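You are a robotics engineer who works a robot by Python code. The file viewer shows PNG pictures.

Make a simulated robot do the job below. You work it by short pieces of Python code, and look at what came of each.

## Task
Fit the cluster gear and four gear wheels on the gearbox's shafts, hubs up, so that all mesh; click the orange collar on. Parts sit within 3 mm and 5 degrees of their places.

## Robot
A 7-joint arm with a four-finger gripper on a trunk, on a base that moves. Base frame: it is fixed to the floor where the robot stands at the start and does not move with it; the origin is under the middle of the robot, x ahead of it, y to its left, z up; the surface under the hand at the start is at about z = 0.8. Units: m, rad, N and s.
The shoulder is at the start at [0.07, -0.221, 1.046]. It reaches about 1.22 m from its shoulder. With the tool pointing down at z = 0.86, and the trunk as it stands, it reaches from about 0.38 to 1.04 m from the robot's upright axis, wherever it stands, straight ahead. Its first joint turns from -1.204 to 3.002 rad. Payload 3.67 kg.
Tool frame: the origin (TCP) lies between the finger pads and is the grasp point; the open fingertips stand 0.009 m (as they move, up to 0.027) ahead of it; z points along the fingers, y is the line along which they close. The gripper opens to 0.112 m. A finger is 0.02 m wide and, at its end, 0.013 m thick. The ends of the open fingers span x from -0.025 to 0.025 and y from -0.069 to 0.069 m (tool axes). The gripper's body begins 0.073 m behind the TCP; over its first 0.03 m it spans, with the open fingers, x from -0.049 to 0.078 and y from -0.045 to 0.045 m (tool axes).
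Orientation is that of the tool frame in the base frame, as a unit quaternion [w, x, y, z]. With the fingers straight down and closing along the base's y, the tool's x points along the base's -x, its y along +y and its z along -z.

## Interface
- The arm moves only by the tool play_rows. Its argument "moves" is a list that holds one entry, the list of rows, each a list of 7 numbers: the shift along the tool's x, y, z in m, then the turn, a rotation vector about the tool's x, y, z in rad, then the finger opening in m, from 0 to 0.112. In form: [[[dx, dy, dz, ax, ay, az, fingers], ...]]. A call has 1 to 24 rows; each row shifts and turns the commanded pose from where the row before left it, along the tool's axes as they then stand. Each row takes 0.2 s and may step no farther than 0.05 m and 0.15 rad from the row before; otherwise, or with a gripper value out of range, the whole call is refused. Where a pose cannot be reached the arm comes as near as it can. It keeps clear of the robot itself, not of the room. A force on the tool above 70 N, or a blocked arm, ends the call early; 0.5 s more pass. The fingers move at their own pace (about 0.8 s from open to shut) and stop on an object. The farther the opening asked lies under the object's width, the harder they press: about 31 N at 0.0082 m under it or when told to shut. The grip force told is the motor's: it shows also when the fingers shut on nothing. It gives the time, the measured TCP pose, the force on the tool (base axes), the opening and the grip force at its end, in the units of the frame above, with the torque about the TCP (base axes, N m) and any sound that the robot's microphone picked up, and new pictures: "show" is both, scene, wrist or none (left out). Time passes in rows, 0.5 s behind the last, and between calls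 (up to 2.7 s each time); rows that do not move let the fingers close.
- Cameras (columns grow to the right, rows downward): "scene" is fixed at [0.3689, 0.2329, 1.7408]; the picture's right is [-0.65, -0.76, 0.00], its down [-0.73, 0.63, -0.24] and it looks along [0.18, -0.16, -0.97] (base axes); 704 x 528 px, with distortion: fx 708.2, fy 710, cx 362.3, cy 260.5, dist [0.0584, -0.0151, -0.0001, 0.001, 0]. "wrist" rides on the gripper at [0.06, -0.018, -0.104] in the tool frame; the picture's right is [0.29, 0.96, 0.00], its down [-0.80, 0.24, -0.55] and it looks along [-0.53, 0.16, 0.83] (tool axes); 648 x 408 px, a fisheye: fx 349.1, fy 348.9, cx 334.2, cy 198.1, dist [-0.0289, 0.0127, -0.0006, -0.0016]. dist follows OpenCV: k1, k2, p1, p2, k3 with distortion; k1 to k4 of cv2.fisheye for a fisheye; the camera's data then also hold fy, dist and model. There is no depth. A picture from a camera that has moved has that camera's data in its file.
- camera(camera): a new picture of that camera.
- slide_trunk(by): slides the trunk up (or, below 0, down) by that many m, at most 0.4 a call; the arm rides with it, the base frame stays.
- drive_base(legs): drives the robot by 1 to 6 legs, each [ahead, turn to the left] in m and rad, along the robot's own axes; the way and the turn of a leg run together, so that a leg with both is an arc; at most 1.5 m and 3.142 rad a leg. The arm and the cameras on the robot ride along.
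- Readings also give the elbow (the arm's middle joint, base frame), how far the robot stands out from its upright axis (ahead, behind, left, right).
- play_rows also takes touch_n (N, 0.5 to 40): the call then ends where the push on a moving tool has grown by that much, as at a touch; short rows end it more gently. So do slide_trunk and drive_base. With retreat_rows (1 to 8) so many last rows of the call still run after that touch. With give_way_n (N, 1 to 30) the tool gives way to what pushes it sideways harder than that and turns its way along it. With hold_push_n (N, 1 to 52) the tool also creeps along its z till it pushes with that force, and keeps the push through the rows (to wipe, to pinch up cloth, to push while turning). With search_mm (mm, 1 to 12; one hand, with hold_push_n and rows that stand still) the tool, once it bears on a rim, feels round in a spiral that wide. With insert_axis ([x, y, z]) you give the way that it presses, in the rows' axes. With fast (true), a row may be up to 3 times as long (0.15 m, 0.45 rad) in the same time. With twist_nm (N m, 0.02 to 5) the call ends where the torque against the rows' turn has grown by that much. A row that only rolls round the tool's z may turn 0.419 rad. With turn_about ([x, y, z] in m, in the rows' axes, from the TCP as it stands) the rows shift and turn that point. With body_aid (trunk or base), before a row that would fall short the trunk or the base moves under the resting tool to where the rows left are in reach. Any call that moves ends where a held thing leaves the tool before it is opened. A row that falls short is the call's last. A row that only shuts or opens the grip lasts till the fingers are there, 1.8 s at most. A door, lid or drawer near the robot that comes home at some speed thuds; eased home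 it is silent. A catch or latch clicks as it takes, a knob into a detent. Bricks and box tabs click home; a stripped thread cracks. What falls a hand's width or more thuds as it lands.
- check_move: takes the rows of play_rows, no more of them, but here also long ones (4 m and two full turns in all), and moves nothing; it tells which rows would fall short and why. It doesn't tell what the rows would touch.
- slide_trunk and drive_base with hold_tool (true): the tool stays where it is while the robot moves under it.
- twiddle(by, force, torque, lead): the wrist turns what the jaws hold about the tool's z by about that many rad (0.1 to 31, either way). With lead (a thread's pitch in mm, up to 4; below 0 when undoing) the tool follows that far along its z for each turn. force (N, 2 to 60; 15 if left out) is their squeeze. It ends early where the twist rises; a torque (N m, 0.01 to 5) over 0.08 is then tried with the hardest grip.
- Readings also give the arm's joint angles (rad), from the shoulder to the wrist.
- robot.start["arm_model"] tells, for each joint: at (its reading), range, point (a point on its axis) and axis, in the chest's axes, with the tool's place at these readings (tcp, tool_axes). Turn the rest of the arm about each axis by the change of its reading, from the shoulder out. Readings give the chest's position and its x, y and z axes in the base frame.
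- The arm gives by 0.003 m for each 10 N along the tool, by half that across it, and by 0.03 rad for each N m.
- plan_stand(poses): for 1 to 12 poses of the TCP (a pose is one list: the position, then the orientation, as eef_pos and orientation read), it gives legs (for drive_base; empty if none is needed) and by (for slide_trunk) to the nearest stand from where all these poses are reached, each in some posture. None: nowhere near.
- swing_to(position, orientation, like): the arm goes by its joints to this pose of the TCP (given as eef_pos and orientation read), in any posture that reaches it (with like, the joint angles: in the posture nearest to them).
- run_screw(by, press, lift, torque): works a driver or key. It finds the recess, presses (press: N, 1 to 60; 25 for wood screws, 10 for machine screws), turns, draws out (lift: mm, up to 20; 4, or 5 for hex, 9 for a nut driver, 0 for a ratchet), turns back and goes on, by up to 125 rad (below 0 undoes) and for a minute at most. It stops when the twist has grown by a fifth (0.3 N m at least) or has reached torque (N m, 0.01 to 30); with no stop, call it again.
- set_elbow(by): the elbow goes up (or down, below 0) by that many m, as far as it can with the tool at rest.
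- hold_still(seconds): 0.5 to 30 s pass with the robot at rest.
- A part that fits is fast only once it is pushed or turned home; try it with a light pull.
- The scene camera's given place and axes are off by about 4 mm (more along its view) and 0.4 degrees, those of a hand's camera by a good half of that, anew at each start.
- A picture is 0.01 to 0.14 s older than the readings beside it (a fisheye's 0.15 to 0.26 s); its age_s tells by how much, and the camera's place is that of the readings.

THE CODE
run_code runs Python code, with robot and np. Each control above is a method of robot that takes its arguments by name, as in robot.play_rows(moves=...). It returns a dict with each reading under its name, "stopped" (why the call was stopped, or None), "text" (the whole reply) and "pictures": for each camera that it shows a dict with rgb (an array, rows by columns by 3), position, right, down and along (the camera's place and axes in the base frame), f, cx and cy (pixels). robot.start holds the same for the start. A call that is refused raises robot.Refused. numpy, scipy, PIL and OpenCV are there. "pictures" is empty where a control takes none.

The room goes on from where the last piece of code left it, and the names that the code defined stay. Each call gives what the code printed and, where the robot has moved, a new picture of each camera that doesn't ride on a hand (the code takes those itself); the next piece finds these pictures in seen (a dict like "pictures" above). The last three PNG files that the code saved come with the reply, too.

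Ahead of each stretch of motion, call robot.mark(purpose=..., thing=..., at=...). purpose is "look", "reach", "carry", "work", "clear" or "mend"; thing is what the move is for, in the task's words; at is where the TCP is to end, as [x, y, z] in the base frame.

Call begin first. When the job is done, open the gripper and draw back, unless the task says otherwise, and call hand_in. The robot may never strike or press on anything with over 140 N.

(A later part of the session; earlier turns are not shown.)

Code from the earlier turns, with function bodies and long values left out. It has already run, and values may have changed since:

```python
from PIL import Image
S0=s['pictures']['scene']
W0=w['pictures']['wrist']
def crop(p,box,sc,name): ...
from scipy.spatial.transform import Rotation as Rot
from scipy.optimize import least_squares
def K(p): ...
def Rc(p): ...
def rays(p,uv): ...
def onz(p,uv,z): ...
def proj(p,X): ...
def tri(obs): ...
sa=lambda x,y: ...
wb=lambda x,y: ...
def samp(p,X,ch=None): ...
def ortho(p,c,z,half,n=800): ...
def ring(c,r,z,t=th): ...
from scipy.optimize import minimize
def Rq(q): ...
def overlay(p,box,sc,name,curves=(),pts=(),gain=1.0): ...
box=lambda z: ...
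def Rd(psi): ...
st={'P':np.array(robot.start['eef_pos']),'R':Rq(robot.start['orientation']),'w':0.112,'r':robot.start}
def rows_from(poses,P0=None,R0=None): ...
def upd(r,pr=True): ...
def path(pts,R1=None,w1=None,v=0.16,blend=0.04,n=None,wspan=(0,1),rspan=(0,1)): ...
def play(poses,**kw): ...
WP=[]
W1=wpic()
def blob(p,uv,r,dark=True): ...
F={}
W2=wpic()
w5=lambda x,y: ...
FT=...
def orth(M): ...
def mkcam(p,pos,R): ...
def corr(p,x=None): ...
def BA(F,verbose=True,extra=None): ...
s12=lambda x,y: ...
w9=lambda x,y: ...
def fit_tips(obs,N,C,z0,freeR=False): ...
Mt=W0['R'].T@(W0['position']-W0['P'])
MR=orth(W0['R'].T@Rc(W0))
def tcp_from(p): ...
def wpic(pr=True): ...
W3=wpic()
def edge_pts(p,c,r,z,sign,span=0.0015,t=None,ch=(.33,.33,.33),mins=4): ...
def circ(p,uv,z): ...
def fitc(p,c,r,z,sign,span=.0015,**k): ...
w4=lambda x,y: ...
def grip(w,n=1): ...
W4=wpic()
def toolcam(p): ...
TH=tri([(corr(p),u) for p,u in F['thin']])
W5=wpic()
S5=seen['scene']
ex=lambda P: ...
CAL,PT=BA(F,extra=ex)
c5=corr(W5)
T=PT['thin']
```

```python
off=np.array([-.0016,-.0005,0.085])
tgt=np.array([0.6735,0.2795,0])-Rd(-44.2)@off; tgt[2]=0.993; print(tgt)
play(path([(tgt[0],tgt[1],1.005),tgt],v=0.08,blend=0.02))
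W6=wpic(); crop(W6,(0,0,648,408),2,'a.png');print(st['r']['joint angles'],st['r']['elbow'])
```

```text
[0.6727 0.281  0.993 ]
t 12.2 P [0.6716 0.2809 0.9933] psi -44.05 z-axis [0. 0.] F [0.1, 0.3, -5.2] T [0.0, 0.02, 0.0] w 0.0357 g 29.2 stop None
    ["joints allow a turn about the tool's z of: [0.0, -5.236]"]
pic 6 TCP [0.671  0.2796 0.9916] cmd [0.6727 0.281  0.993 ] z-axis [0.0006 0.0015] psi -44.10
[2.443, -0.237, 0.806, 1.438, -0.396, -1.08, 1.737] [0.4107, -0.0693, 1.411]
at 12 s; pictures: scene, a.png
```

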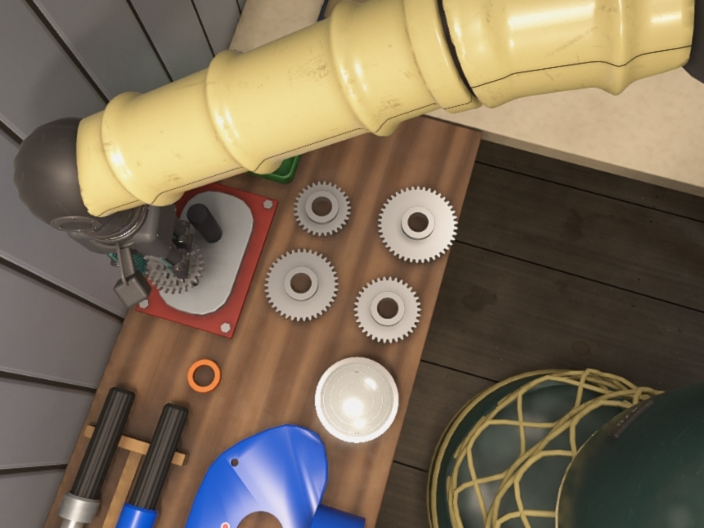

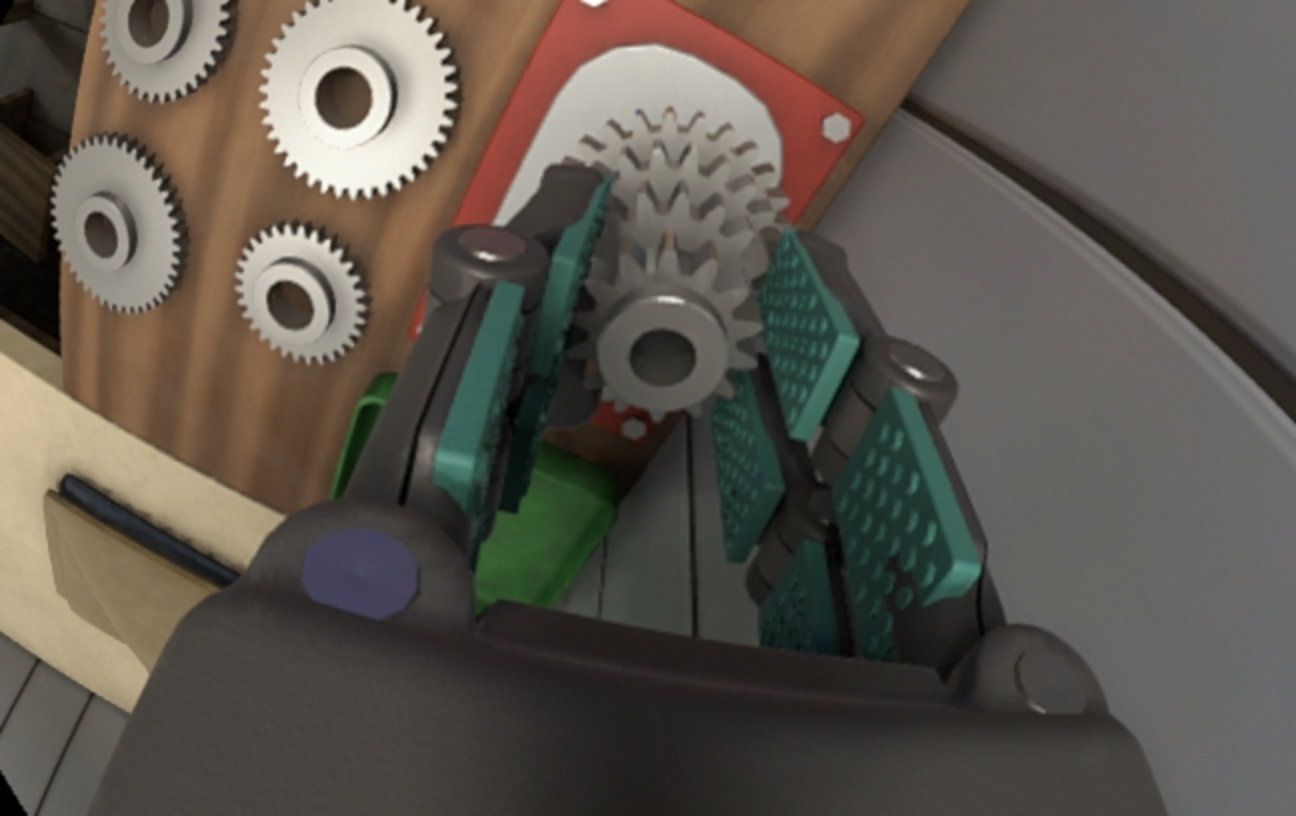

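```python
W1['Pm']=W1['P'];W2['Pm']=W2['P'];W0['Pm']=W0['P']
for p in (W1,W2): p['P'],p['R']=tcp_from(p)
def add_bolt(k,p):
    c=corr(p); uv=proj(c,PT[k])[0]; r=np.linalg.norm(proj(c,ring(PT[k],.0078,PT[k][2]))-uv,axis=1).mean()
    F[k]=[o for o in F[k] if o[0] is not p]+[(p,blob(p,uv,r))]
def add_gear(k,p,c0=None):
    c0=PT[k] if c0 is None else c0
    c,r,e=fitc(corr(p),c0,.014,c0[2],1,.004); print(k,c,round(r,5),round(e,2)); F[k]=[o for o in F.get(k,[]) if o[0] is not p]+[(p,proj(corr(p),c)[0])]
add_bolt('b4',W6);add_bolt('b1',W6)
for k in('g1','g3','g4'): add_gear(k,W6)
c0=onz(corr(S0),sa(936,763),PT['g1'][2]); add_gear('g2',S0,c0); add_gear('g2',W6,c0)
def corr(p,x=None,d=None):
    x=CAL if x is None else x
    e=x[:6] if p['model']=='fisheye' else x[6:12]; R=orth(Rc(p)); pos=p['position']
    d=p.get('d') if d is None else d
    if d is not None:
        Q=Rot.from_rotvec(d[3:]).as_matrix(); pos=p['P']+d[:3]+Q@(pos-p['P']); R=Q@R
    return mkcam(p,pos+R@e[:3],R@Rot.from_rotvec(e[3:]).as_matrix())
def toolcam(p):
    q=mkcam(p,Mt,MR); q.pop('d',None); return corr(q)
TC=mkcam(W0,Mt,MR); TC.pop('d',None)
def pose(p):
    d=p.get('d',np.zeros(6)); return p['P']+d[:3],Rot.from_rotvec(d[3:]).as_matrix()@p['R']
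def BA(F,verbose=True,extra=None):
    keys=list(F); X0=np.concatenate([PT[k] if k in PT else tri([(corr(p),u) for p,u in F[k]])[0] for k in keys])
    pics=[p for p in WP if any(o[0] is p for k in keys for o in F[k])]; n0=20+3*len(keys)
    def res(x,show=False):
        r=[x[:3]/.0015,x[3:6]/.003,x[6:9]/np.array([.003,.003,.006]),x[9:12]/.006]
        pts={k:x[20+3*i:23+3*i] for i,k in enumerate(keys)}; cams={}
        for i,p in enumerate(pics):
            d=x[n0+6*i:n0+6*i+6]; cams[id(p)]=corr(p,x,d); r+=[(d[:3]-(p['Pm']-p['P'])*.4)/.0004,d[3:]/.001]
        sc=corr(S0,x)
        for k in keys:
            e=[proj(cams.get(id(p),sc),pts[k])[0]-uv for p,uv in F[k]]; r+= [a/0.2 for a in e]
            if show: print(k,pts[k],np.round(np.ravel(e),1))
        tc=corr(TC,x)
        for i,w,sg,uvs in FT:
            for xx,uv in zip([x[12],x[13],-x[13],-x[12]],uvs):
                if uv is not None: r.append((proj(tc,[xx,sg*x[14+i]/2,x[17+i]])[0]-uv)/0.8)
        r.append((x[14:17]-[.112,.0695,.046])/.001)
        zb=np.array([pts[k][2] for k in('b1','b2','b3','b4')]); r.append((zb-zb.mean())/.0001)
        zb=np.array([pts[k][2] for k in('g1','g2','g3','g4')]); r.append((zb-zb.mean())/.0001)
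        if extra: r.append(extra(pts))
        return np.concatenate(r)
    o=least_squares(res,np.r_[CAL,.025,.005,.112,.07,.046,.009,.023,.026,X0,np.concatenate([p.get('d',np.zeros(6)) for p in pics])],x_scale=1e-3,loss='soft_l1',max_nfev=25)
    res(o.x,verbose); sd=np.sqrt(np.diag(np.linalg.inv(o.jac.T@o.jac)))
    for i,p in enumerate(pics):
        p['d']=o.x[n0+6*i:n0+6*i+6]
        if verbose: print(p['d'])
    print('cal',o.x[:12],'\nsd',sd[:12],'\nfing',o.x[12:20],'cost',o.cost)
    return o.x[:12],{k:o.x[20+3*i:23+3*i] for i,k in enumerate(keys)}
ex=lambda P:[(np.linalg.norm((P['thin']-P['thick'])[:2])-.0703)/.0005]
CAL,PT=BA(F,extra=ex)
P,R=pose(W3); top=R.T@(PT['cl']-P); off=R.T@(PT['cl']-[0,0,.078]-P); print('cluster top,bottom in tool',top,off)
P,R=pose(W6); print('TCP',P,'bottom',P+R@off,'top',P+R@top,'shaft',PT['thin'])
```

```text
g1 [0.6461 0.0788 0.8117] 0.01407 0.13
g3 [0.581  0.1686 0.8117] 0.01416 0.01
g4 [ 0.5435 -0.0071  0.8116] 0.01409 0.13
g2 [0.4803 0.106  0.8117] 0.01422 0.12
g2 [0.48   0.1021 0.8117] 0.01423 0.1
cl [0.6999 0.0001 0.8719] [-0.  -0.1 -0.  -0.1  0.1  0.  -0.   0.   0.  -0. ]
b1 [0.7926 0.1985 0.81  ] [ 0.2  0.1  0.   0.1  0.  -0.  -0.1 -0.  -0.  -0. ]
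b2 [0.6974 0.1362 0.81  ] [ 0.1 -0.1  0.   0.1  0.1 -0. ]
thick [0.7105 0.2199 0.9063] [-0.2  0.1 -0.  -0.1 -0.1 -0.1]
b3 [0.6003 0.2848 0.81  ] [-0. -0. -0.  0.]
b4 [0.6954 0.3473 0.81  ] [ 0.1  0.   0.1  0.2 -0.   0.1 -0.   0.1]
g1 [0.6454 0.0829 0.8158] [-0.1  0.   0.   0.  -0.   0.   0.1 -0. ]
g3 [0.5811 0.1721 0.8158] [-0.1 -0.1  0.   0.1  0.   0.1  0.1 -0. ]
thin [0.6725 0.2787 0.8953] [-0. -0.  0. -0.  0. -0.]
g4 [ 0.5436 -0.0021  0.8158] [-0.1  0.  -0.1 -0.   0.   0. ]
g2 [0.4811 0.1064 0.8158] [-0.1 -0.  -0.1 -0. ]
[-0.0003 -0.      0.0001  0.0005  0.0005  0.0002]
[-0.0002 -0.0003  0.      0.0001 -0.0002  0.0001]
[ 0.0003 -0.0004  0.0001 -0.0003  0.0002  0.0003]
[ 0.0003 -0.0002 -0.0001 -0.      0.     -0.    ]
[ 0.0001 -0.0015  0.0003 -0.0026  0.     -0.0002]
[ 0.0004  0.0008  0.0006  0.0005 -0.0001 -0.0003]
cal [ 0.0014 -0.002  -0.0015 -0.0016 -0.0002 -0.0015 -0.0041 -0.0004  0.0056 -0.0022 -0.0069 -0.0063] 
sd [0.0002 0.0015 0.0021 0.0016 0.0014 0.0013 0.0029 0.0022 0.0029 0.0023 0.0031 0.0016] 
fing [0.0244 0.0052 0.1119 0.0696 0.0462 0.0094 0.0235 0.0265] cost 25.774067258834613
cluster top,bottom in tool [-0.001  -0.0001  0.0078] [-0.0012  0.      0.0858]
TCP [0.6714 0.2804 0.9921] bottom [0.6724 0.2798 0.9064] top [0.672  0.2796 0.9844] shaft [0.6725 0.2787 0.8953]
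at 12 s; pictures: none, as the robot has not moved
```

```python
W7=wpic()
add_bolt('b4',W7);add_bolt('b1',W7)
for k in('g1','g2','g3','g4'): add_gear(k,W7)
for k in ('b4','b1','g1','g3'): print(k,F[k][-1][1]-F[k][-2][1])
```

```text
pic 7 TCP [0.671  0.2796 0.9916] cmd [0.6727 0.281  0.993 ] z-axis [0.0006 0.0015] psi -44.10
g1 [0.645  0.0822 0.8158] 0.01392 0.13
g2 [0.481  0.1058 0.8158] 0.01406 0.11
g3 [0.5808 0.1713 0.8158] 0.014 0.01
g4 [ 0.5433 -0.0026  0.8158] 0.01398 0.13
b4 [ 0.0098 -0.0042]
b1 [-0.027   0.0011]
g1 [-0.0137  0.0042]
g3 [ 0.0113 -0.0046]
at 12 s; pictures: none, as the robot has not moved
```

```python
for k in F: F[k]=[o for o in F[k] if o[0] is not W7]
robot.mark(purpose='carry',thing='cluster gear',at=[0.672,0.279,0.90])
p0=st['P']+[0.0001,-0.0011,0]
poses=[(p0-[0,0,dz],st['R'],st['w']) for dz in np.arange(1,21)*0.005]
r=play(poses,touch_n=6)
W8=wpic(); crop(W8,(0,0,648,408),2,'a.png'); print(fitc(toolcam(W8),top,.0062,top[2],1))
```

```text
t 16.8 P [0.6726 0.2799 0.9023] psi -44.05 z-axis [0. 0.] F [-1.2, -0.6, -5.0] T [-0.02, 0.01, 0.05] w 0.0357 g 29.0 stop stopped in row 20: the force on the tool changed by as much as was asked; the commanded pose now lies on the row's line, as far along as the tool got
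    ["joints allow a turn about the tool's z of: [0.0, -5.236]", "stopped in row 20: the force on the tool changed by as much as was asked; the commanded pose now lies on the row's line, as far along as the tool got"]
pic 8 TCP [0.6724 0.2806 0.903 ] cmd [0.6726 0.2799 0.9023] z-axis [-0.0009  0.0003] psi -44.17
(array([-0.0008, -0.0002,  0.0078]), np.float64(0.006156228991446677), np.float64(0.05150050977435501))
at 17 s; pictures: scene, a.png
```

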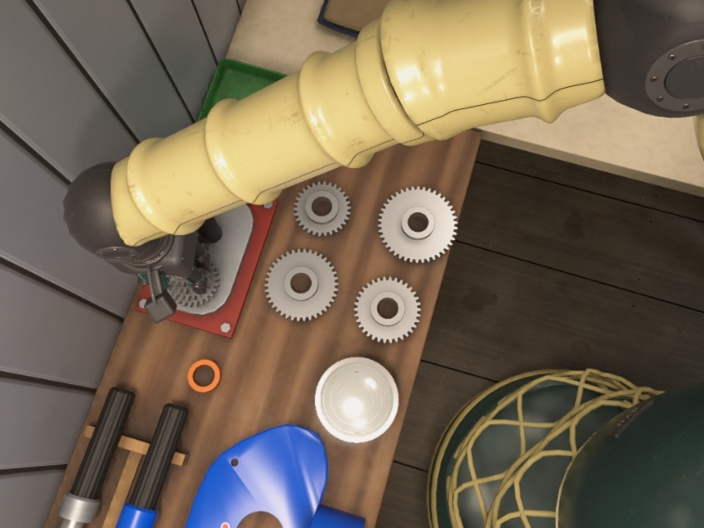

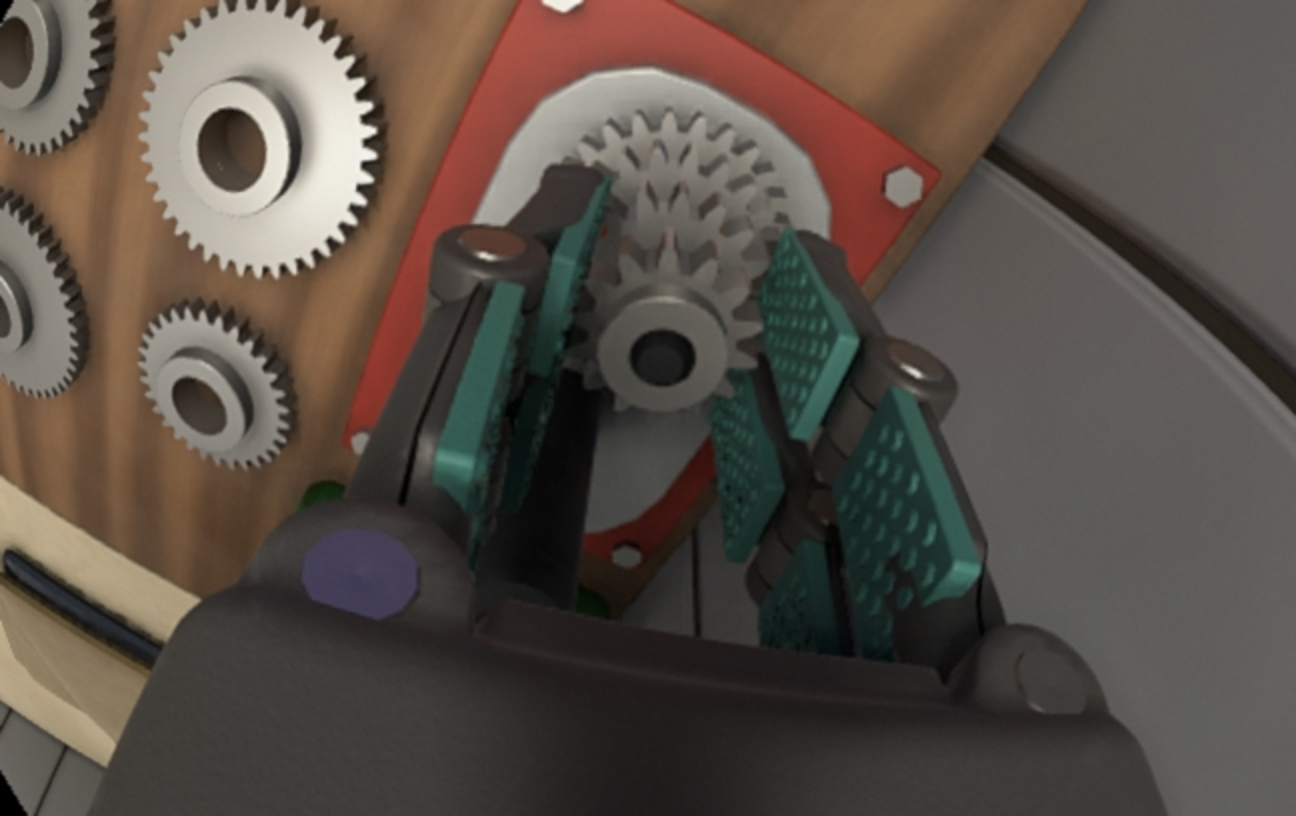

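```python
add_bolt('b4',W8);add_bolt('b1',W8)
for k in('g1','g3'): add_gear(k,W8)
CAL,PT=BA(F,extra=ex)
NT={'g1':30,'g2':34,'g3':38,'g4':42}
def teeth(p,c,z,N,arc=None,ch=(0,0,1),dr=(-.001,0,.001),n=1440):
    t=np.linspace(0,2*np.pi,n,endpoint=False); v=np.mean([samp(p,ring(c,N*.00125+d,z,t),ch) for d in dr],0)
    from scipy.ndimage import gaussian_filter1d as gf
    v=v-gf(v,n/N*.7,mode='wrap'); q=v*np.exp(1j*N*t); q=gf(q.real,n/N*.7,mode='wrap')+1j*gf(q.imag,n/N*.7,mode='wrap')
    return t,q
def fit_teeth(p,c,z,N,mask=None,free='z',ch=(0,0,1)):
    def f(x):
        cc,zz=(c,z+x[0]*1e-3) if free=='z' else (np.array(c[:2])+x*1e-3,z)
        t,q=teeth(p,cc,zz,N,ch=ch); m=np.ones(len(t),bool) if mask is None else mask(np.degrees(t))
        return (q[m]/np.abs(q[m])).mean()
    x0=np.zeros(1 if free=='z' else 2)
    o=minimize(lambda x:-abs(f(x)),x0,method='Nelder-Mead',options=dict(initial_simplex=np.vstack([x0,np.eye(len(x0))]),xatol=.02,fatol=1e-5))
    return o.x,np.degrees(np.angle(f(o.x)))/N,abs(f(o.x))
for k,ps in (('g1',(S0,W0,W6,W8)),('g2',(S0,)),('g3',(S0,W8)),('g4',(S0,W5,W6))):
    for p in ps: print(k,fit_teeth(corr(p),PT[k],PT[k][2]-.008,NT[k]))
c=PT['g3'];overlay(corr(W8),(60,0,200,145),7,'a.png',[ring(c,.022,c[2]),ring(c,.022,c[2]-.008),ring(c,.0495,c[2]-.008),ring(c,.0495,c[2]-.02)])
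def gearline(c,z,N,ph):
    pts=[];r=N*.00125
    for i in range(N):
        a=np.radians(ph)+2*np.pi*i/N
        for rr,h in((r-.003,-.0026),(r,-.0017),(r+.002,-.0008),(r+.002,.0008),(r,.0017),(r-.003,.0026)): pts.append([c[0]+rr*np.cos(a+h/rr),c[1]+rr*np.sin(a+h/rr),z])
    return np.array(pts)
C=PT['cl'];overlay(corr(W3),(270,45,410,220),6,'b.png',[gearline(C,C[2]-.007-.019*i,14+4*i,123.0) for i in range(4)],gain=1.3)
tc=toolcam(W8)
for uv in[(950,570),(893,392),(476,455),(522,287)]:
    d=rays(tc,wb(*uv))[0]; print(tc['position']+d*(.0243-tc['position'][0])/d[0])
```

```text
g1 [0.6459 0.0824 0.8158] 0.0142 0.0
g3 [0.5813 0.1722 0.8158] 0.0142 0.11
cl [0.7    0.0002 0.8719] [-0.1 -0.1 -0.  -0.1  0.1  0.  -0.   0.   0.  -0. ]
b1 [0.7929 0.1987 0.8099] [ 0.2  0.1  0.   0.1  0.  -0.  -0.1 -0.   0.  -0.  -0.   0. ]
b2 [0.6975 0.1364 0.8099] [ 0.1 -0.1  0.   0.1  0.1 -0. ]
thick [0.7107 0.2201 0.9063] [-0.2  0.1 -0.  -0.1 -0.1 -0. ]
b3 [0.6005 0.2852 0.8099] [-0. -0. -0.  0.]
b4 [0.6957 0.3476 0.8099] [ 0.2  0.   0.   0.2 -0.   0.1  0.   0.1 -0.1 -0. ]
g1 [0.6455 0.0831 0.8158] [-0.1  0.   0.   0.  -0.1  0.   0.  -0.   0.1 -0.1]
g3 [0.5812 0.1723 0.8158] [-0.  -0.1  0.   0.1  0.   0.1  0.  -0.  -0.   0. ]
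thin [0.6727 0.2789 0.8952] [-0. -0.  0. -0.  0. -0.]
g4 [ 0.5436 -0.0018  0.8158] [-0.1  0.  -0.1 -0.  -0.   0. ]
g2 [0.4811 0.1067 0.8158] [-0.1 -0.  -0.1 -0. ]
[-0.0002 -0.      0.0002  0.0006  0.0004  0.0002]
[-0.0002 -0.0002  0.0001  0.0002 -0.0002  0.0001]
[ 0.0003 -0.0003  0.0001 -0.0003  0.0002  0.0003]
[ 0.0004 -0.0001 -0.0001 -0.     -0.     -0.    ]
[ 0.0002 -0.0014  0.0005 -0.0025 -0.     -0.0003]
[ 0.0005  0.0011  0.0007  0.0004 -0.0001 -0.0003]
[-0.0002 -0.0006 -0.0008  0.      0.0001  0.    ]
cal [ 0.0013 -0.0021 -0.0015 -0.0017 -0.     -0.0009 -0.0038 -0.0003  0.0052 -0.0023 -0.0074 -0.0057] 
sd [0.0002 0.0015 0.0021 0.0014 0.0014 0.0012 0.0028 0.0022 0.0029 0.0023 0.003  0.0015] 
fing [0.0244 0.0052 0.1119 0.0696 0.0462 0.0094 0.0235 0.0266] cost 27.54667442572854
g1 (array([-0.6875]), np.float64(3.1189091130430486), np.float64(0.9969362588319511))
g1 (array([-0.2812]), np.float64(3.138717520408631), np.float64(0.9976491521873437))
g1 (array([-0.7656]), np.float64(3.1531065075318865), np.float64(0.9950890657716557))
g1 (array([-0.7344]), np.float64(3.0931474605715383), np.float64(0.9936401661873422))
g2 (array([-1.4531]), np.float64(-3.479965333831678), np.float64(0.9992448210943309))
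g3 (array([-0.3906]), np.float64(3.053474707144731), np.float64(0.998925462129094))
g3 (array([-0.8125]), np.float64(3.002362801287319), np.float64(0.9975779022551433))
g4 (array([-0.7812]), np.float64(0.34607571379436), np.float64(0.9956600961089398))
g4 (array([-0.9688]), np.float64(0.35873647769964584), np.float64(0.9979655341932817))
g4 (array([-0.8438]), np.float64(0.2897104991025409), np.float64(0.9928647517269483))
[ 0.0243  0.0221 -0.0615]
[ 0.0243  0.0248 -0.029 ]
[ 0.0243 -0.0231 -0.0597]
[ 0.0243 -0.025  -0.0279]
at 17 s; pictures: a.png, b.png
```

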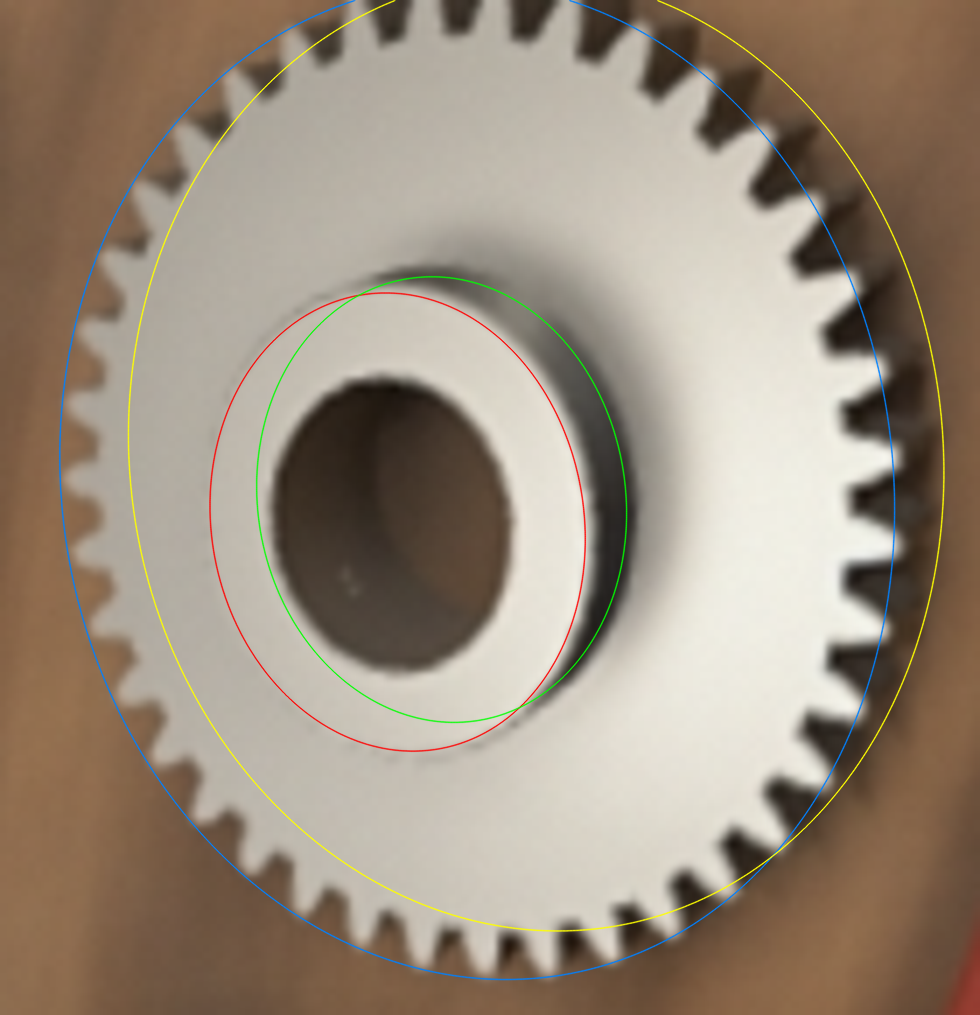

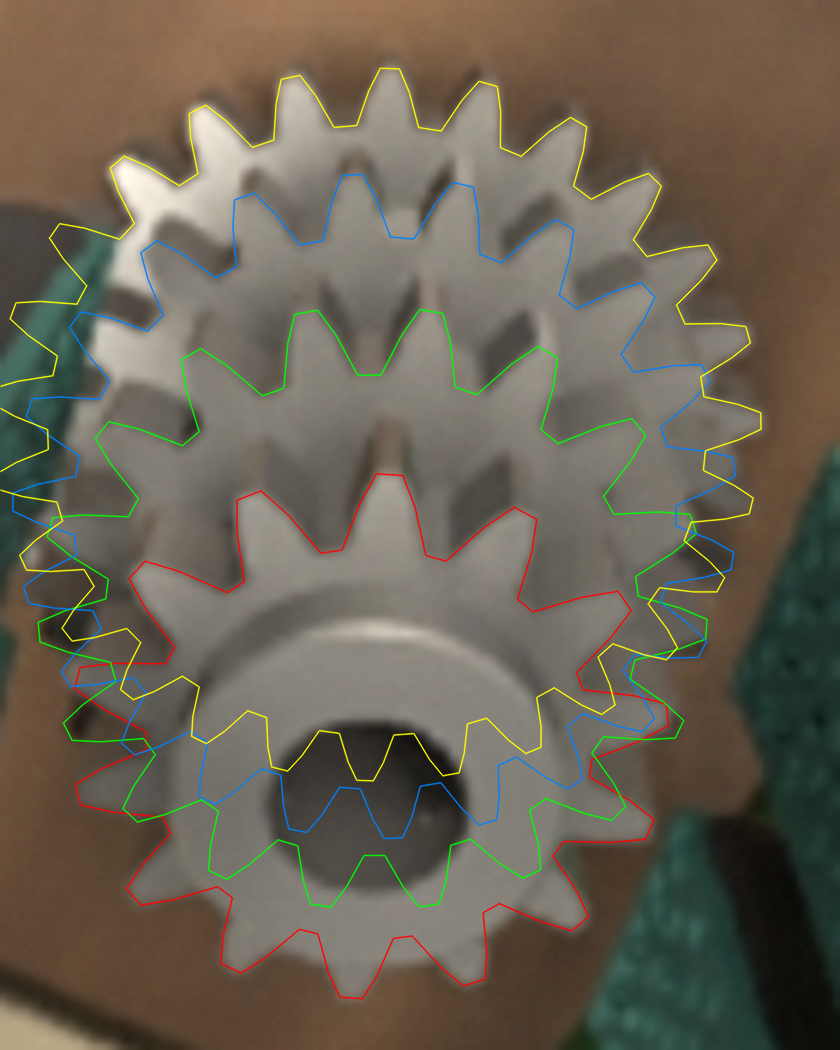

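```python
st['P']=np.array([p0[0],p0[1],0.903]); st['R']=Rd(-44.2)
robot.mark(purpose='clear',thing='cluster gear',at=[p0[0],p0[1],0.945])
op=[(st['P'],st['R'],0.052)]*2; st['w']=0.052
play(op+path([(p0[0],p0[1],0.945)],w1=0.056,v=0.1))
W9=wpic(); crop(W9,(0,0,648,408),2,'a.png')
g=PT['g1']
robot.mark(purpose='reach',thing='smallest gear wheel',at=[g[0],g[1],0.835])
play(path([(0.660,0.20,0.95),(g[0],g[1],0.93),(g[0],g[1],0.855)],Rd(-38),0.060,v=0.15,blend=0.05))
W10=wpic(); crop(W10,(200,20,480,290),4,'b.png')
```

```text
t 18.5 P [0.6715 0.2789 0.9435] psi -44.05 z-axis [0. 0.] F [0.3, 0.9, -0.5] T [-0.03, 0.01, -0.02] w 0.0553 g 0.1 stop None
    ["joints allow a turn about the tool's z of: [0.0, -5.236]"]
pic 9 TCP [0.6712 0.2797 0.9439] cmd [0.6728 0.2799 0.945 ] z-axis [-0.0022  0.0017] psi -44.17
t 21.3 P [0.644  0.0796 0.8541] psi -38.07 z-axis [-0.0012  0.0025] F [-0.5, -0.2, -0.9] T [0.0, -0.03, 0.0] w 0.0584 g 0.0 stop None
    ["joints allow a turn about the tool's z of: [1.222, -5.061]"]
pic 10 TCP [0.6442 0.0827 0.8537] cmd [0.6455 0.0831 0.855 ] z-axis [-0.0013  0.0024] psi -38.08
at 21 s; pictures: scene, a.png, b.png
```

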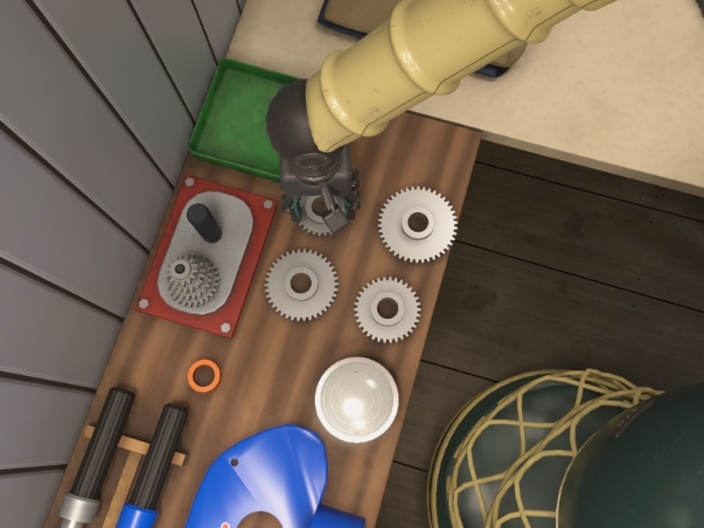

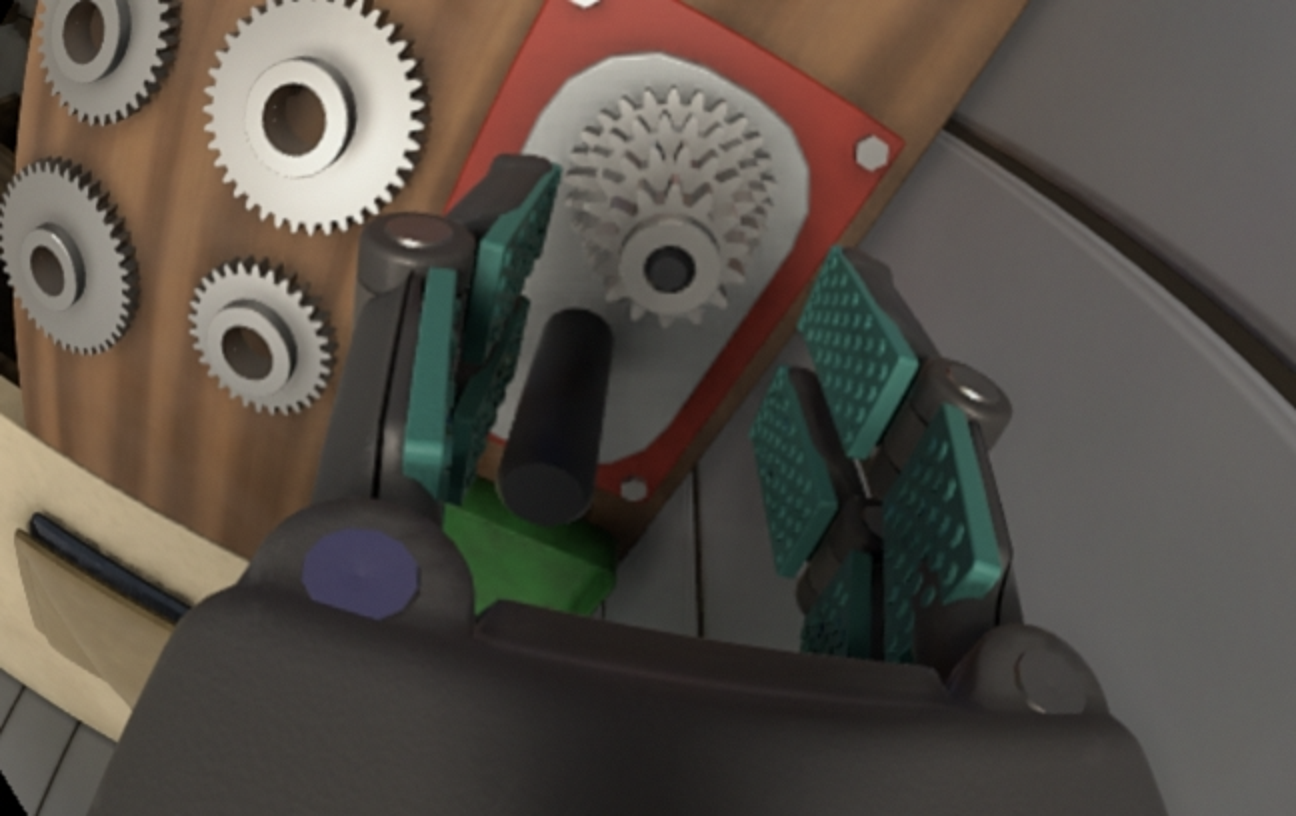

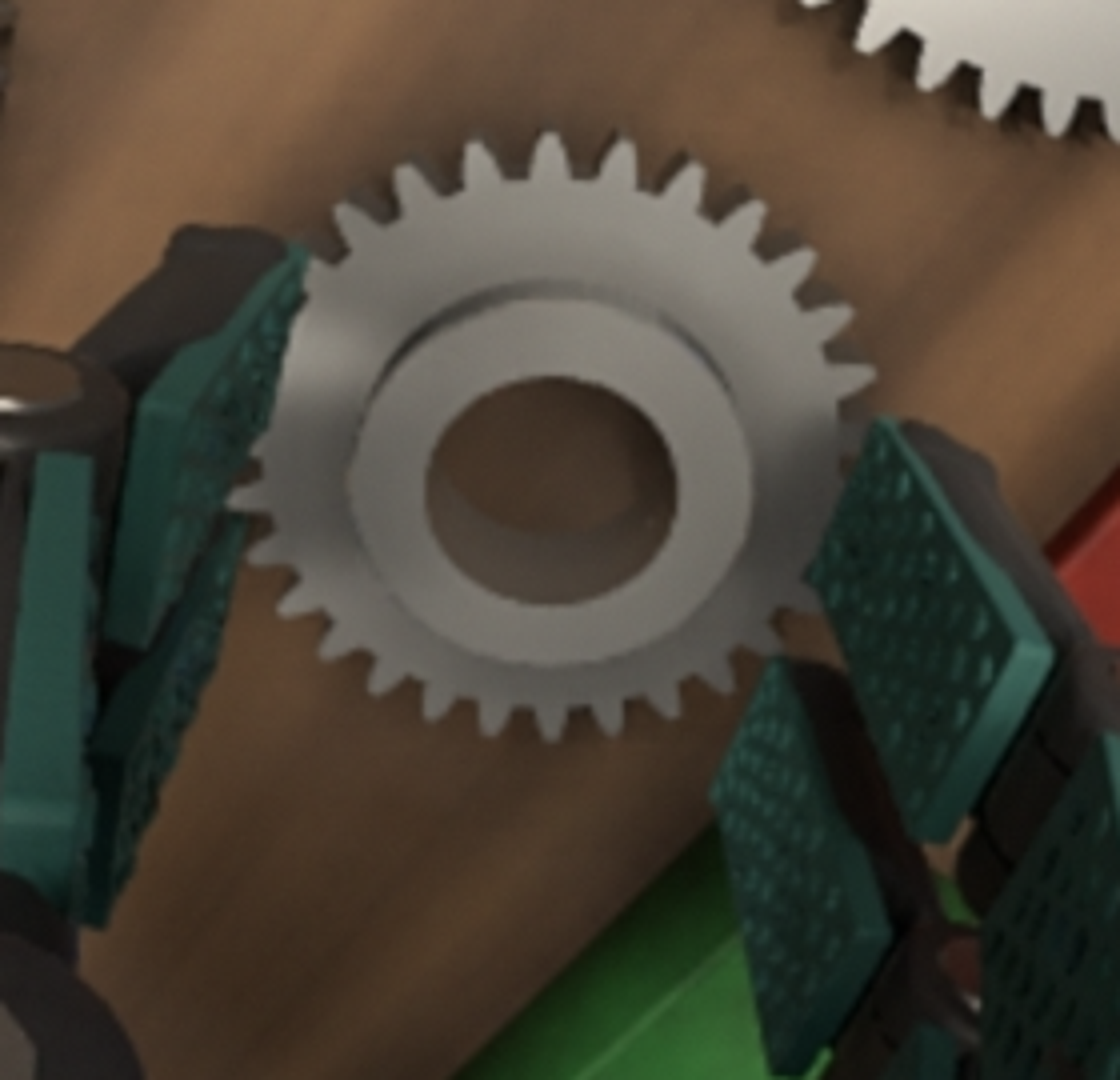

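```python
S10=seen['scene']
W10b=wpic(); W10b['Pm']=W10b['P']
for p in (W10,W10b): print(fitc(corr(p),PT['g1'],.0142,PT['g1'][2],1,.003))
add_gear('g1',W10b)
add_bolt('b4',W9);add_bolt('b1',W9)
for k in('g1','g2','g3','g4'): add_gear(k,W9)
for p in (W8,W9):
    c,r,e=fitc(corr(p),PT['thin'],.0062,PT['thin'][2],1,.002); print(c,r,e); F.setdefault('cl2',[]).append((p,proj(corr(p),c)[0]))
c,r,e=fitc(corr(S10),PT['thin'],.0062,PT['thin'][2],1,.002); print(c,r,e); F['cl2'].append((S10,proj(corr(S10),c)[0]))
T=PT['thick']
ims=[overlay(corr(W9),(240,215,310,275),10,None,[ring(T,.0126,T[2])],gain=3),overlay(corr(W1),(550,5,610,65),10,None,[ring(T,.0126,T[2])],gain=2.5)]
Image.fromarray(np.hstack(ims)).save('a.png')
```

```text
pic 11 TCP [0.6442 0.0827 0.8537] cmd [0.6455 0.0831 0.855 ] z-axis [-0.0013  0.0024] psi -38.08
(array([0.645 , 0.0848, 0.8158]), np.float64(0.014141194488274568), np.float64(0.08722779268322423))
(array([0.645 , 0.0848, 0.8158]), np.float64(0.014134949909080997), np.float64(0.09324925459097255))
g1 [0.645  0.0848 0.8158] 0.01414 0.01
g1 [0.6447 0.084  0.8158] 0.01399 0.13
g2 [0.4801 0.1076 0.8158] 0.0141 0.1
g3 [0.5804 0.1733 0.8158] 0.01409 0.0
g4 [ 0.5426 -0.001   0.8158] 0.01407 0.13
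[0.6723 0.2795 0.8952] 0.006112794989122336 0.06310095714490496
[0.6719 0.2804 0.8952] 0.006155741286188644 0.06524257140306818
[0.6725 0.2786 0.8952] 0.00608733889652636 0.06114262384067761
at 21 s; pictures: a.png
```

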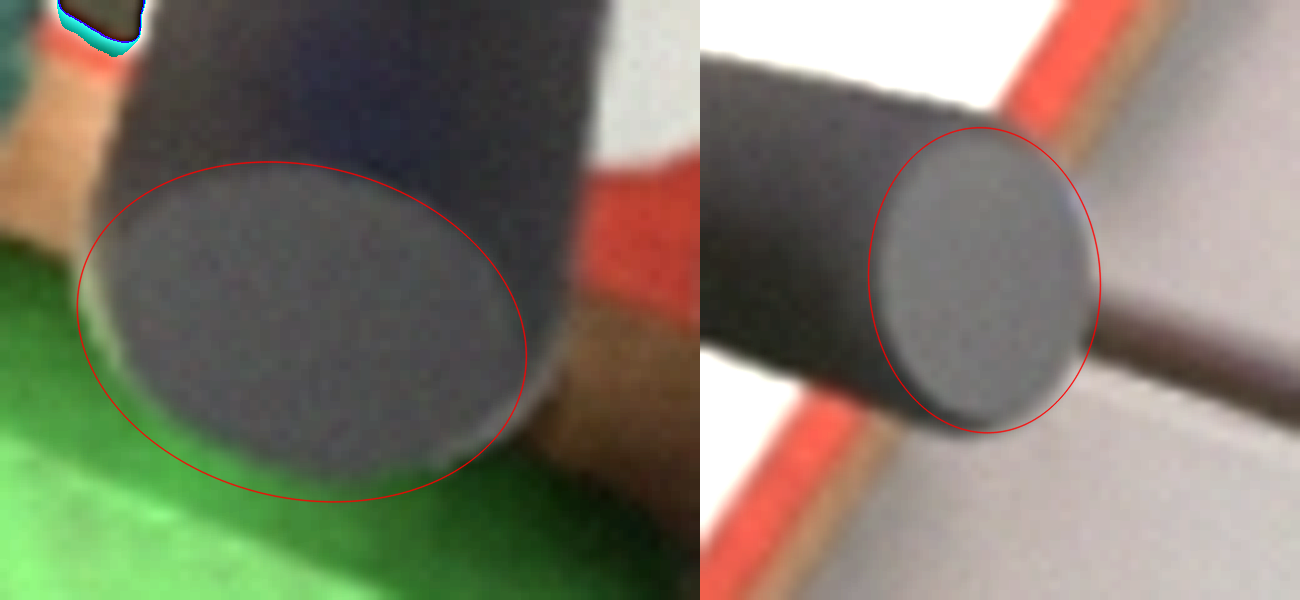

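```python
uv=np.array([(103,280),(133,208),(280,164),(430,207),(522,340),(488,428),(350,481),(200,438)])/10+[240-.45,215-.45]
c,r,e=circ(corr(W9),uv,T[2]); print(c,r,e); F['thick'].append((W9,proj(corr(W9),c)[0]))
ex=lambda P:[(np.linalg.norm((P['thin']-P['thick'])[:2])-.0703)/.0005,*((P['thin']-P['cl2'])[:2]/.0003)]
CAL,PT=BA(F,extra=ex)
P,R=pose(W10b); print('TCP',P,'g1-TCP',PT['g1']-P, 'tool',R.T@(PT['g1']-P))
print(fit_teeth(corr(W10b),PT['g1'],PT['g1'][2]-.008,30,mask=lambda a:((a>75)&(a<160))|((a>270)&(a<340))))
print(fitc(corr(W10b),PT['g1'],.023,PT['g1'][2],0,.001),fitc(corr(W10b),PT['g1'],.0142,PT['g1'][2],1,.001))
```

```text
[0.7103 0.2211 0.9063] 0.011729735425753843 0.053237374822654074
cl [0.6996 0.0005 0.8724] [-0.1 -0.1 -0.  -0.1  0.1  0.   0.  -0.   0.1 -0.1]
b1 [0.7929 0.1991 0.8095] [ 0.2  0.1 -0.   0.   0.1 -0.  -0.1 -0.1  0.  -0.1  0.  -0.   0.   0.2]
b2 [0.6975 0.1367 0.8095] [ 0.1 -0.1  0.   0.1  0.1 -0. ]
thick [0.7107 0.2205 0.9062] [-0.2  0.2  0.  -0.1 -0.  -0.1 -0.  -0.1]
b3 [0.6004 0.2857 0.8095] [-0. -0. -0.  0.]
b4 [0.6957 0.3482 0.8095] [ 0.2  0.   0.1  0.2 -0.   0.1  0.1  0.1  0.  -0.  -0.1  0. ]
g1 [0.6453 0.0834 0.8155] [-0.   0.  -0.   0.  -0.  -0.   0.1 -0.   0.  -0.  -0.   0.   0.  -0. ]
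g3 [0.581  0.1727 0.8155] [-0.  -0.1  0.   0.  -0.   0.1  0.  -0.   0.   0.   0.  -0. ]
thin [0.6728 0.2794 0.8946] [-0.1 -0.   0.  -0.1  0.1 -0. ]
g4 [ 0.5433 -0.0016  0.8154] [-0.2  0.  -0.1 -0.  -0.1  0.   0.   0.1]
g2 [0.4808 0.107  0.8154] [-0.1 -0.1 -0.1 -0.  -0.  -0. ]
cl2 [0.673  0.2794 0.8934] [-0.   0.   0.   0.  -0.1  0.1]
[-0.0002  0.      0.0002  0.0008  0.0004  0.0001]
[-0.0003 -0.0001  0.0001  0.0002  0.     -0.0001]
[ 0.0002 -0.0002 -0.     -0.0004  0.0004  0.0005]
[ 0.0004  0.0001 -0.0001  0.     -0.      0.    ]
[ 0.0001 -0.001   0.0005 -0.0027  0.0002 -0.0005]
[ 0.0004  0.0015  0.0008  0.0003  0.0001 -0.0004]
[-0.0004 -0.0002 -0.0008  0.0005  0.0001  0.0002]
[ 0.0005 -0.0007 -0.0003 -0.0003 -0.0008  0.0001]
[ 0.0001 -0.0013  0.0001 -0.0001 -0.     -0.    ]
cal [ 0.0012 -0.002  -0.0014 -0.0013  0.0005 -0.0007 -0.0043 -0.0002  0.0042 -0.0026 -0.0069 -0.0057] 
sd [0.0002 0.0014 0.0021 0.0013 0.0013 0.0012 0.0023 0.002  0.0026 0.0021 0.0024 0.0014] 
fing [0.0244 0.0052 0.1119 0.0696 0.0462 0.0094 0.0235 0.0266] cost 33.92371682496207
TCP [0.6444 0.0814 0.8538] g1-TCP [ 0.001   0.002  -0.0383] tool [0.0004 0.0022 0.0383]
(array([-0.8281]), np.float64(3.111939422036322), np.float64(0.999364641334759))
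(array([0.645 , 0.0836, 0.8155]), np.float64(0.02254854673081046), np.float64(0.1566285481893817)) (array([0.6453, 0.0834, 0.8155]), np.float64(0.014177819355962056), np.float64(0.06725152010784996))
at 21 s; pictures: none, as the robot has not moved
```

```python
def down_grip(d,w=0.034,v=0.05):
    ps=path([st['P']+np.array(d)],v=v); e=ps[-1]
    return play(ps+[e,(e[0],e[1],w),(e[0],e[1],w)])
def inhand(p,N,z=0.019,r=.0142):
    tc=toolcam(p); c=np.array([0,0,z])
    for i in range(3):
        c,rr,e=fitc(tc,c,r,c[2],0,.0015 if i else .003); c=tc['position']+(c-tc['position'])*r/rr
    x=fit_teeth(tc,c,c[2]+.0088,N,mask=lambda a:(a>325)|(a<45)|((a>165)&(a<205)))
    print('hub in tool',c,'err',round(e,2),'teeth',x); return c,x[1]
inhand(W10b,30,.0383)
down_grip([0.0005,0.0012,-0.0192])
W=wpic(); crop(W,(180,20,500,320),3.5,'a.png'); hc,hp=inhand(W,30)
```

```text
hub in tool [0.0003 0.0022 0.0385] err 0.05 teeth (array([0.0156]), np.float64(-5.192526982753872), np.float64(0.9993050520791106))
t 23.1 P [0.6451 0.0826 0.8364] psi -37.92 z-axis [-0.0019  0.0006] F [0.5, 1.1, 1.9] T [0.13, -0.12, 0.07] w 0.0443 g 29.9 stop None
    ['mean force: [0.18, -0.15, 1.19]', "joints allow a turn about the tool's z of: [1.047, -5.061]"]
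pic 12 TCP [0.6453 0.0825 0.8367] cmd [0.646  0.0843 0.8358] z-axis [-0.0003 -0.0007] psi -38.02
hub in tool [ 0.0001 -0.0003  0.0201] err 0.05 teeth (array([0.0469]), np.float64(-4.704429473837985), np.float64(0.9993394720789195))
at 23 s; pictures: scene, a.png
```

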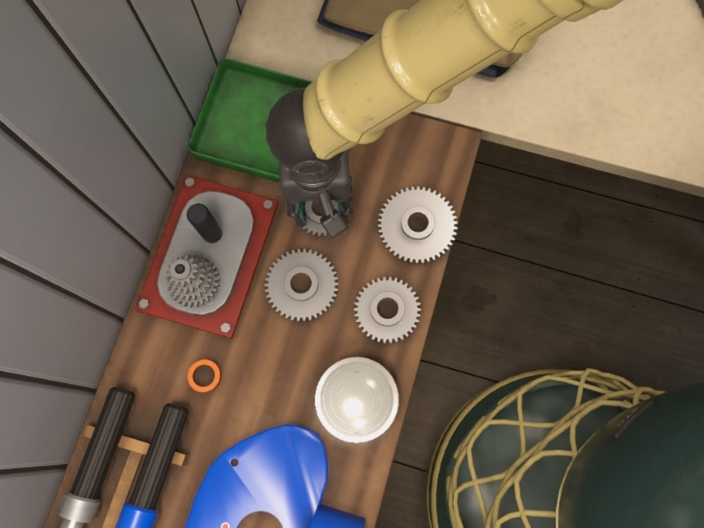

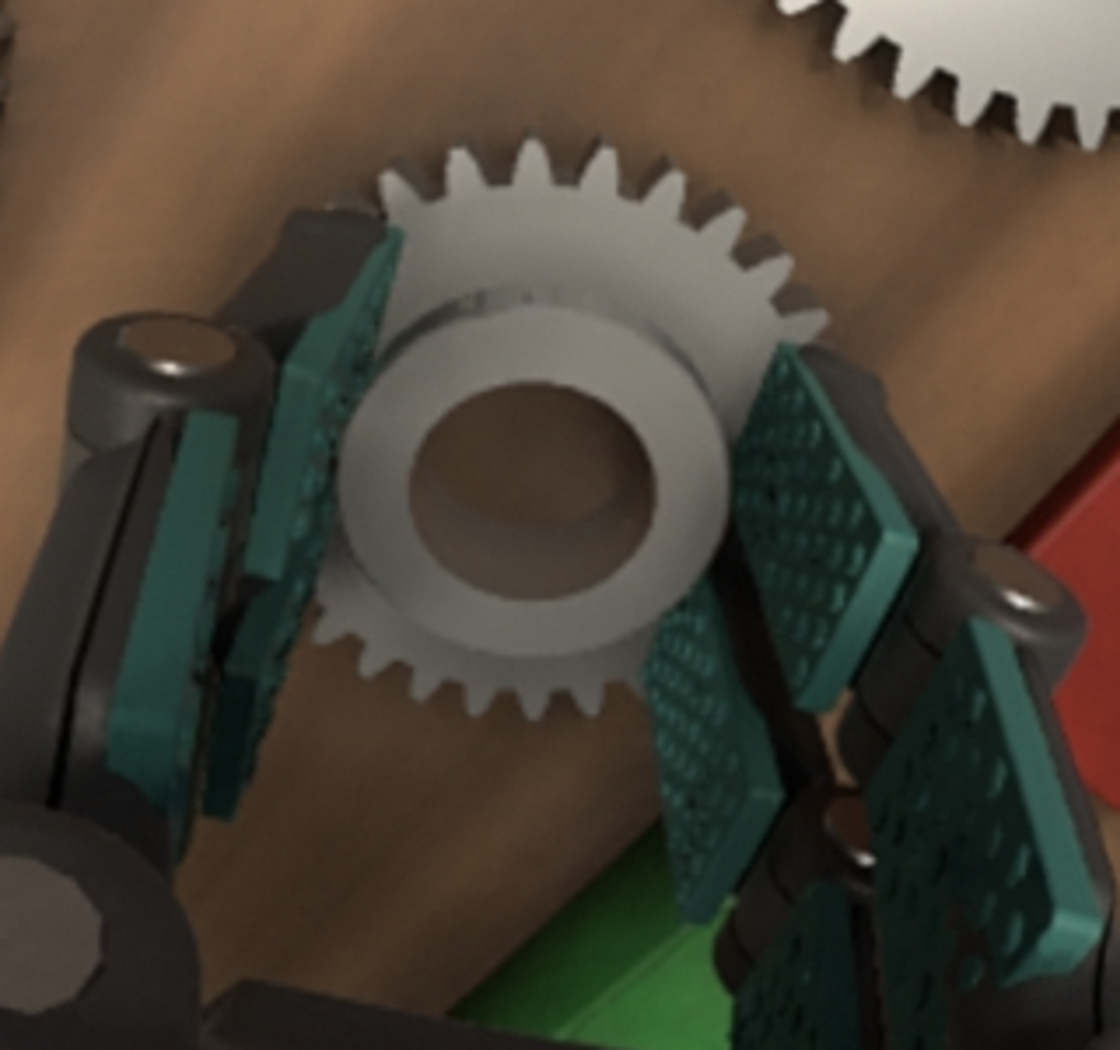

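```python
C=PT['cl2']
for i in range(4): print(14+4*i,[(lambda x:(x[0],(x[1]-123+180/(14+4*i))%(360/(14+4*i))+123-180/(14+4*i),x[2]))(fit_teeth(corr(S10),C,C[2]-.0075-.019*i,14+4*i,mask=lambda a:(a>120)&(a<260)))])
overlay(corr(W9),(270,30,400,170),7,'b.png',[gearline(C,C[2]-.007-.019*i,14+4*i,123.0) for i in (0,3)])
T=PT['thick']; AL=np.degrees(np.arctan2(*(PT['thin']-T)[1::-1])); print(AL)
PHC=123.0
def psi_for(hp,N,near=-44.2):
    Nc=56-N; phw=AL+(180-Nc*(PHC-AL-180))/N; psi=phw-180+hp; p=360/N
    return (psi-near+p/2)%p+near-p/2
psi=psi_for(hp,30); print(psi)
tgt=T-Rd(psi)@hc; tgt[2]=0.956
robot.mark(purpose='carry',thing='smallest gear wheel',at=[tgt[0],tgt[1],0.857])
play(path([(*st['P'][:2],0.965),(*tgt[:2],0.965),tgt],Rd(psi),v=0.14,blend=[0.06,0.02],rspan=(.15,.9)))
W=wpic(); crop(W,(150,0,550,300),3,'a.png'); hc,hp=inhand(W,30)
```

```text
14 [(array([0.875]), np.float64(122.8535608310481), np.float64(0.9932346050786587))]
18 [(array([0.2969]), np.float64(122.31075992350355), np.float64(0.998925873418087))]
22 [(array([1.0625]), np.float64(122.39997765026695), np.float64(0.992564979025773))]
26 [(array([1.8594]), np.float64(122.8907215750679), np.float64(0.9983416427100233))]
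122.70256592868242
-44.25963974029749
t 26.1 P [0.7099 0.2193 0.954 ] psi -44.16 z-axis [-0.0045 -0.0003] F [-0.3, -0.1, -4.4] T [0.0, 0.01, 0.02] w 0.0442 g 28.9 stop None
    ["joints allow a turn about the tool's z of: [0.524, -5.061]"]
pic 13 TCP [0.7092 0.2204 0.9534] cmd [0.711  0.2206 0.956 ] z-axis [-0.0046  0.0001] psi -43.99
hub in tool [-0.0004  0.      0.0206] err 0.11 teeth (array([-1.1562]), np.float64(-4.312318783635239), np.float64(0.8845175637925986))
at 26 s; pictures: scene, b.png, a.png
```

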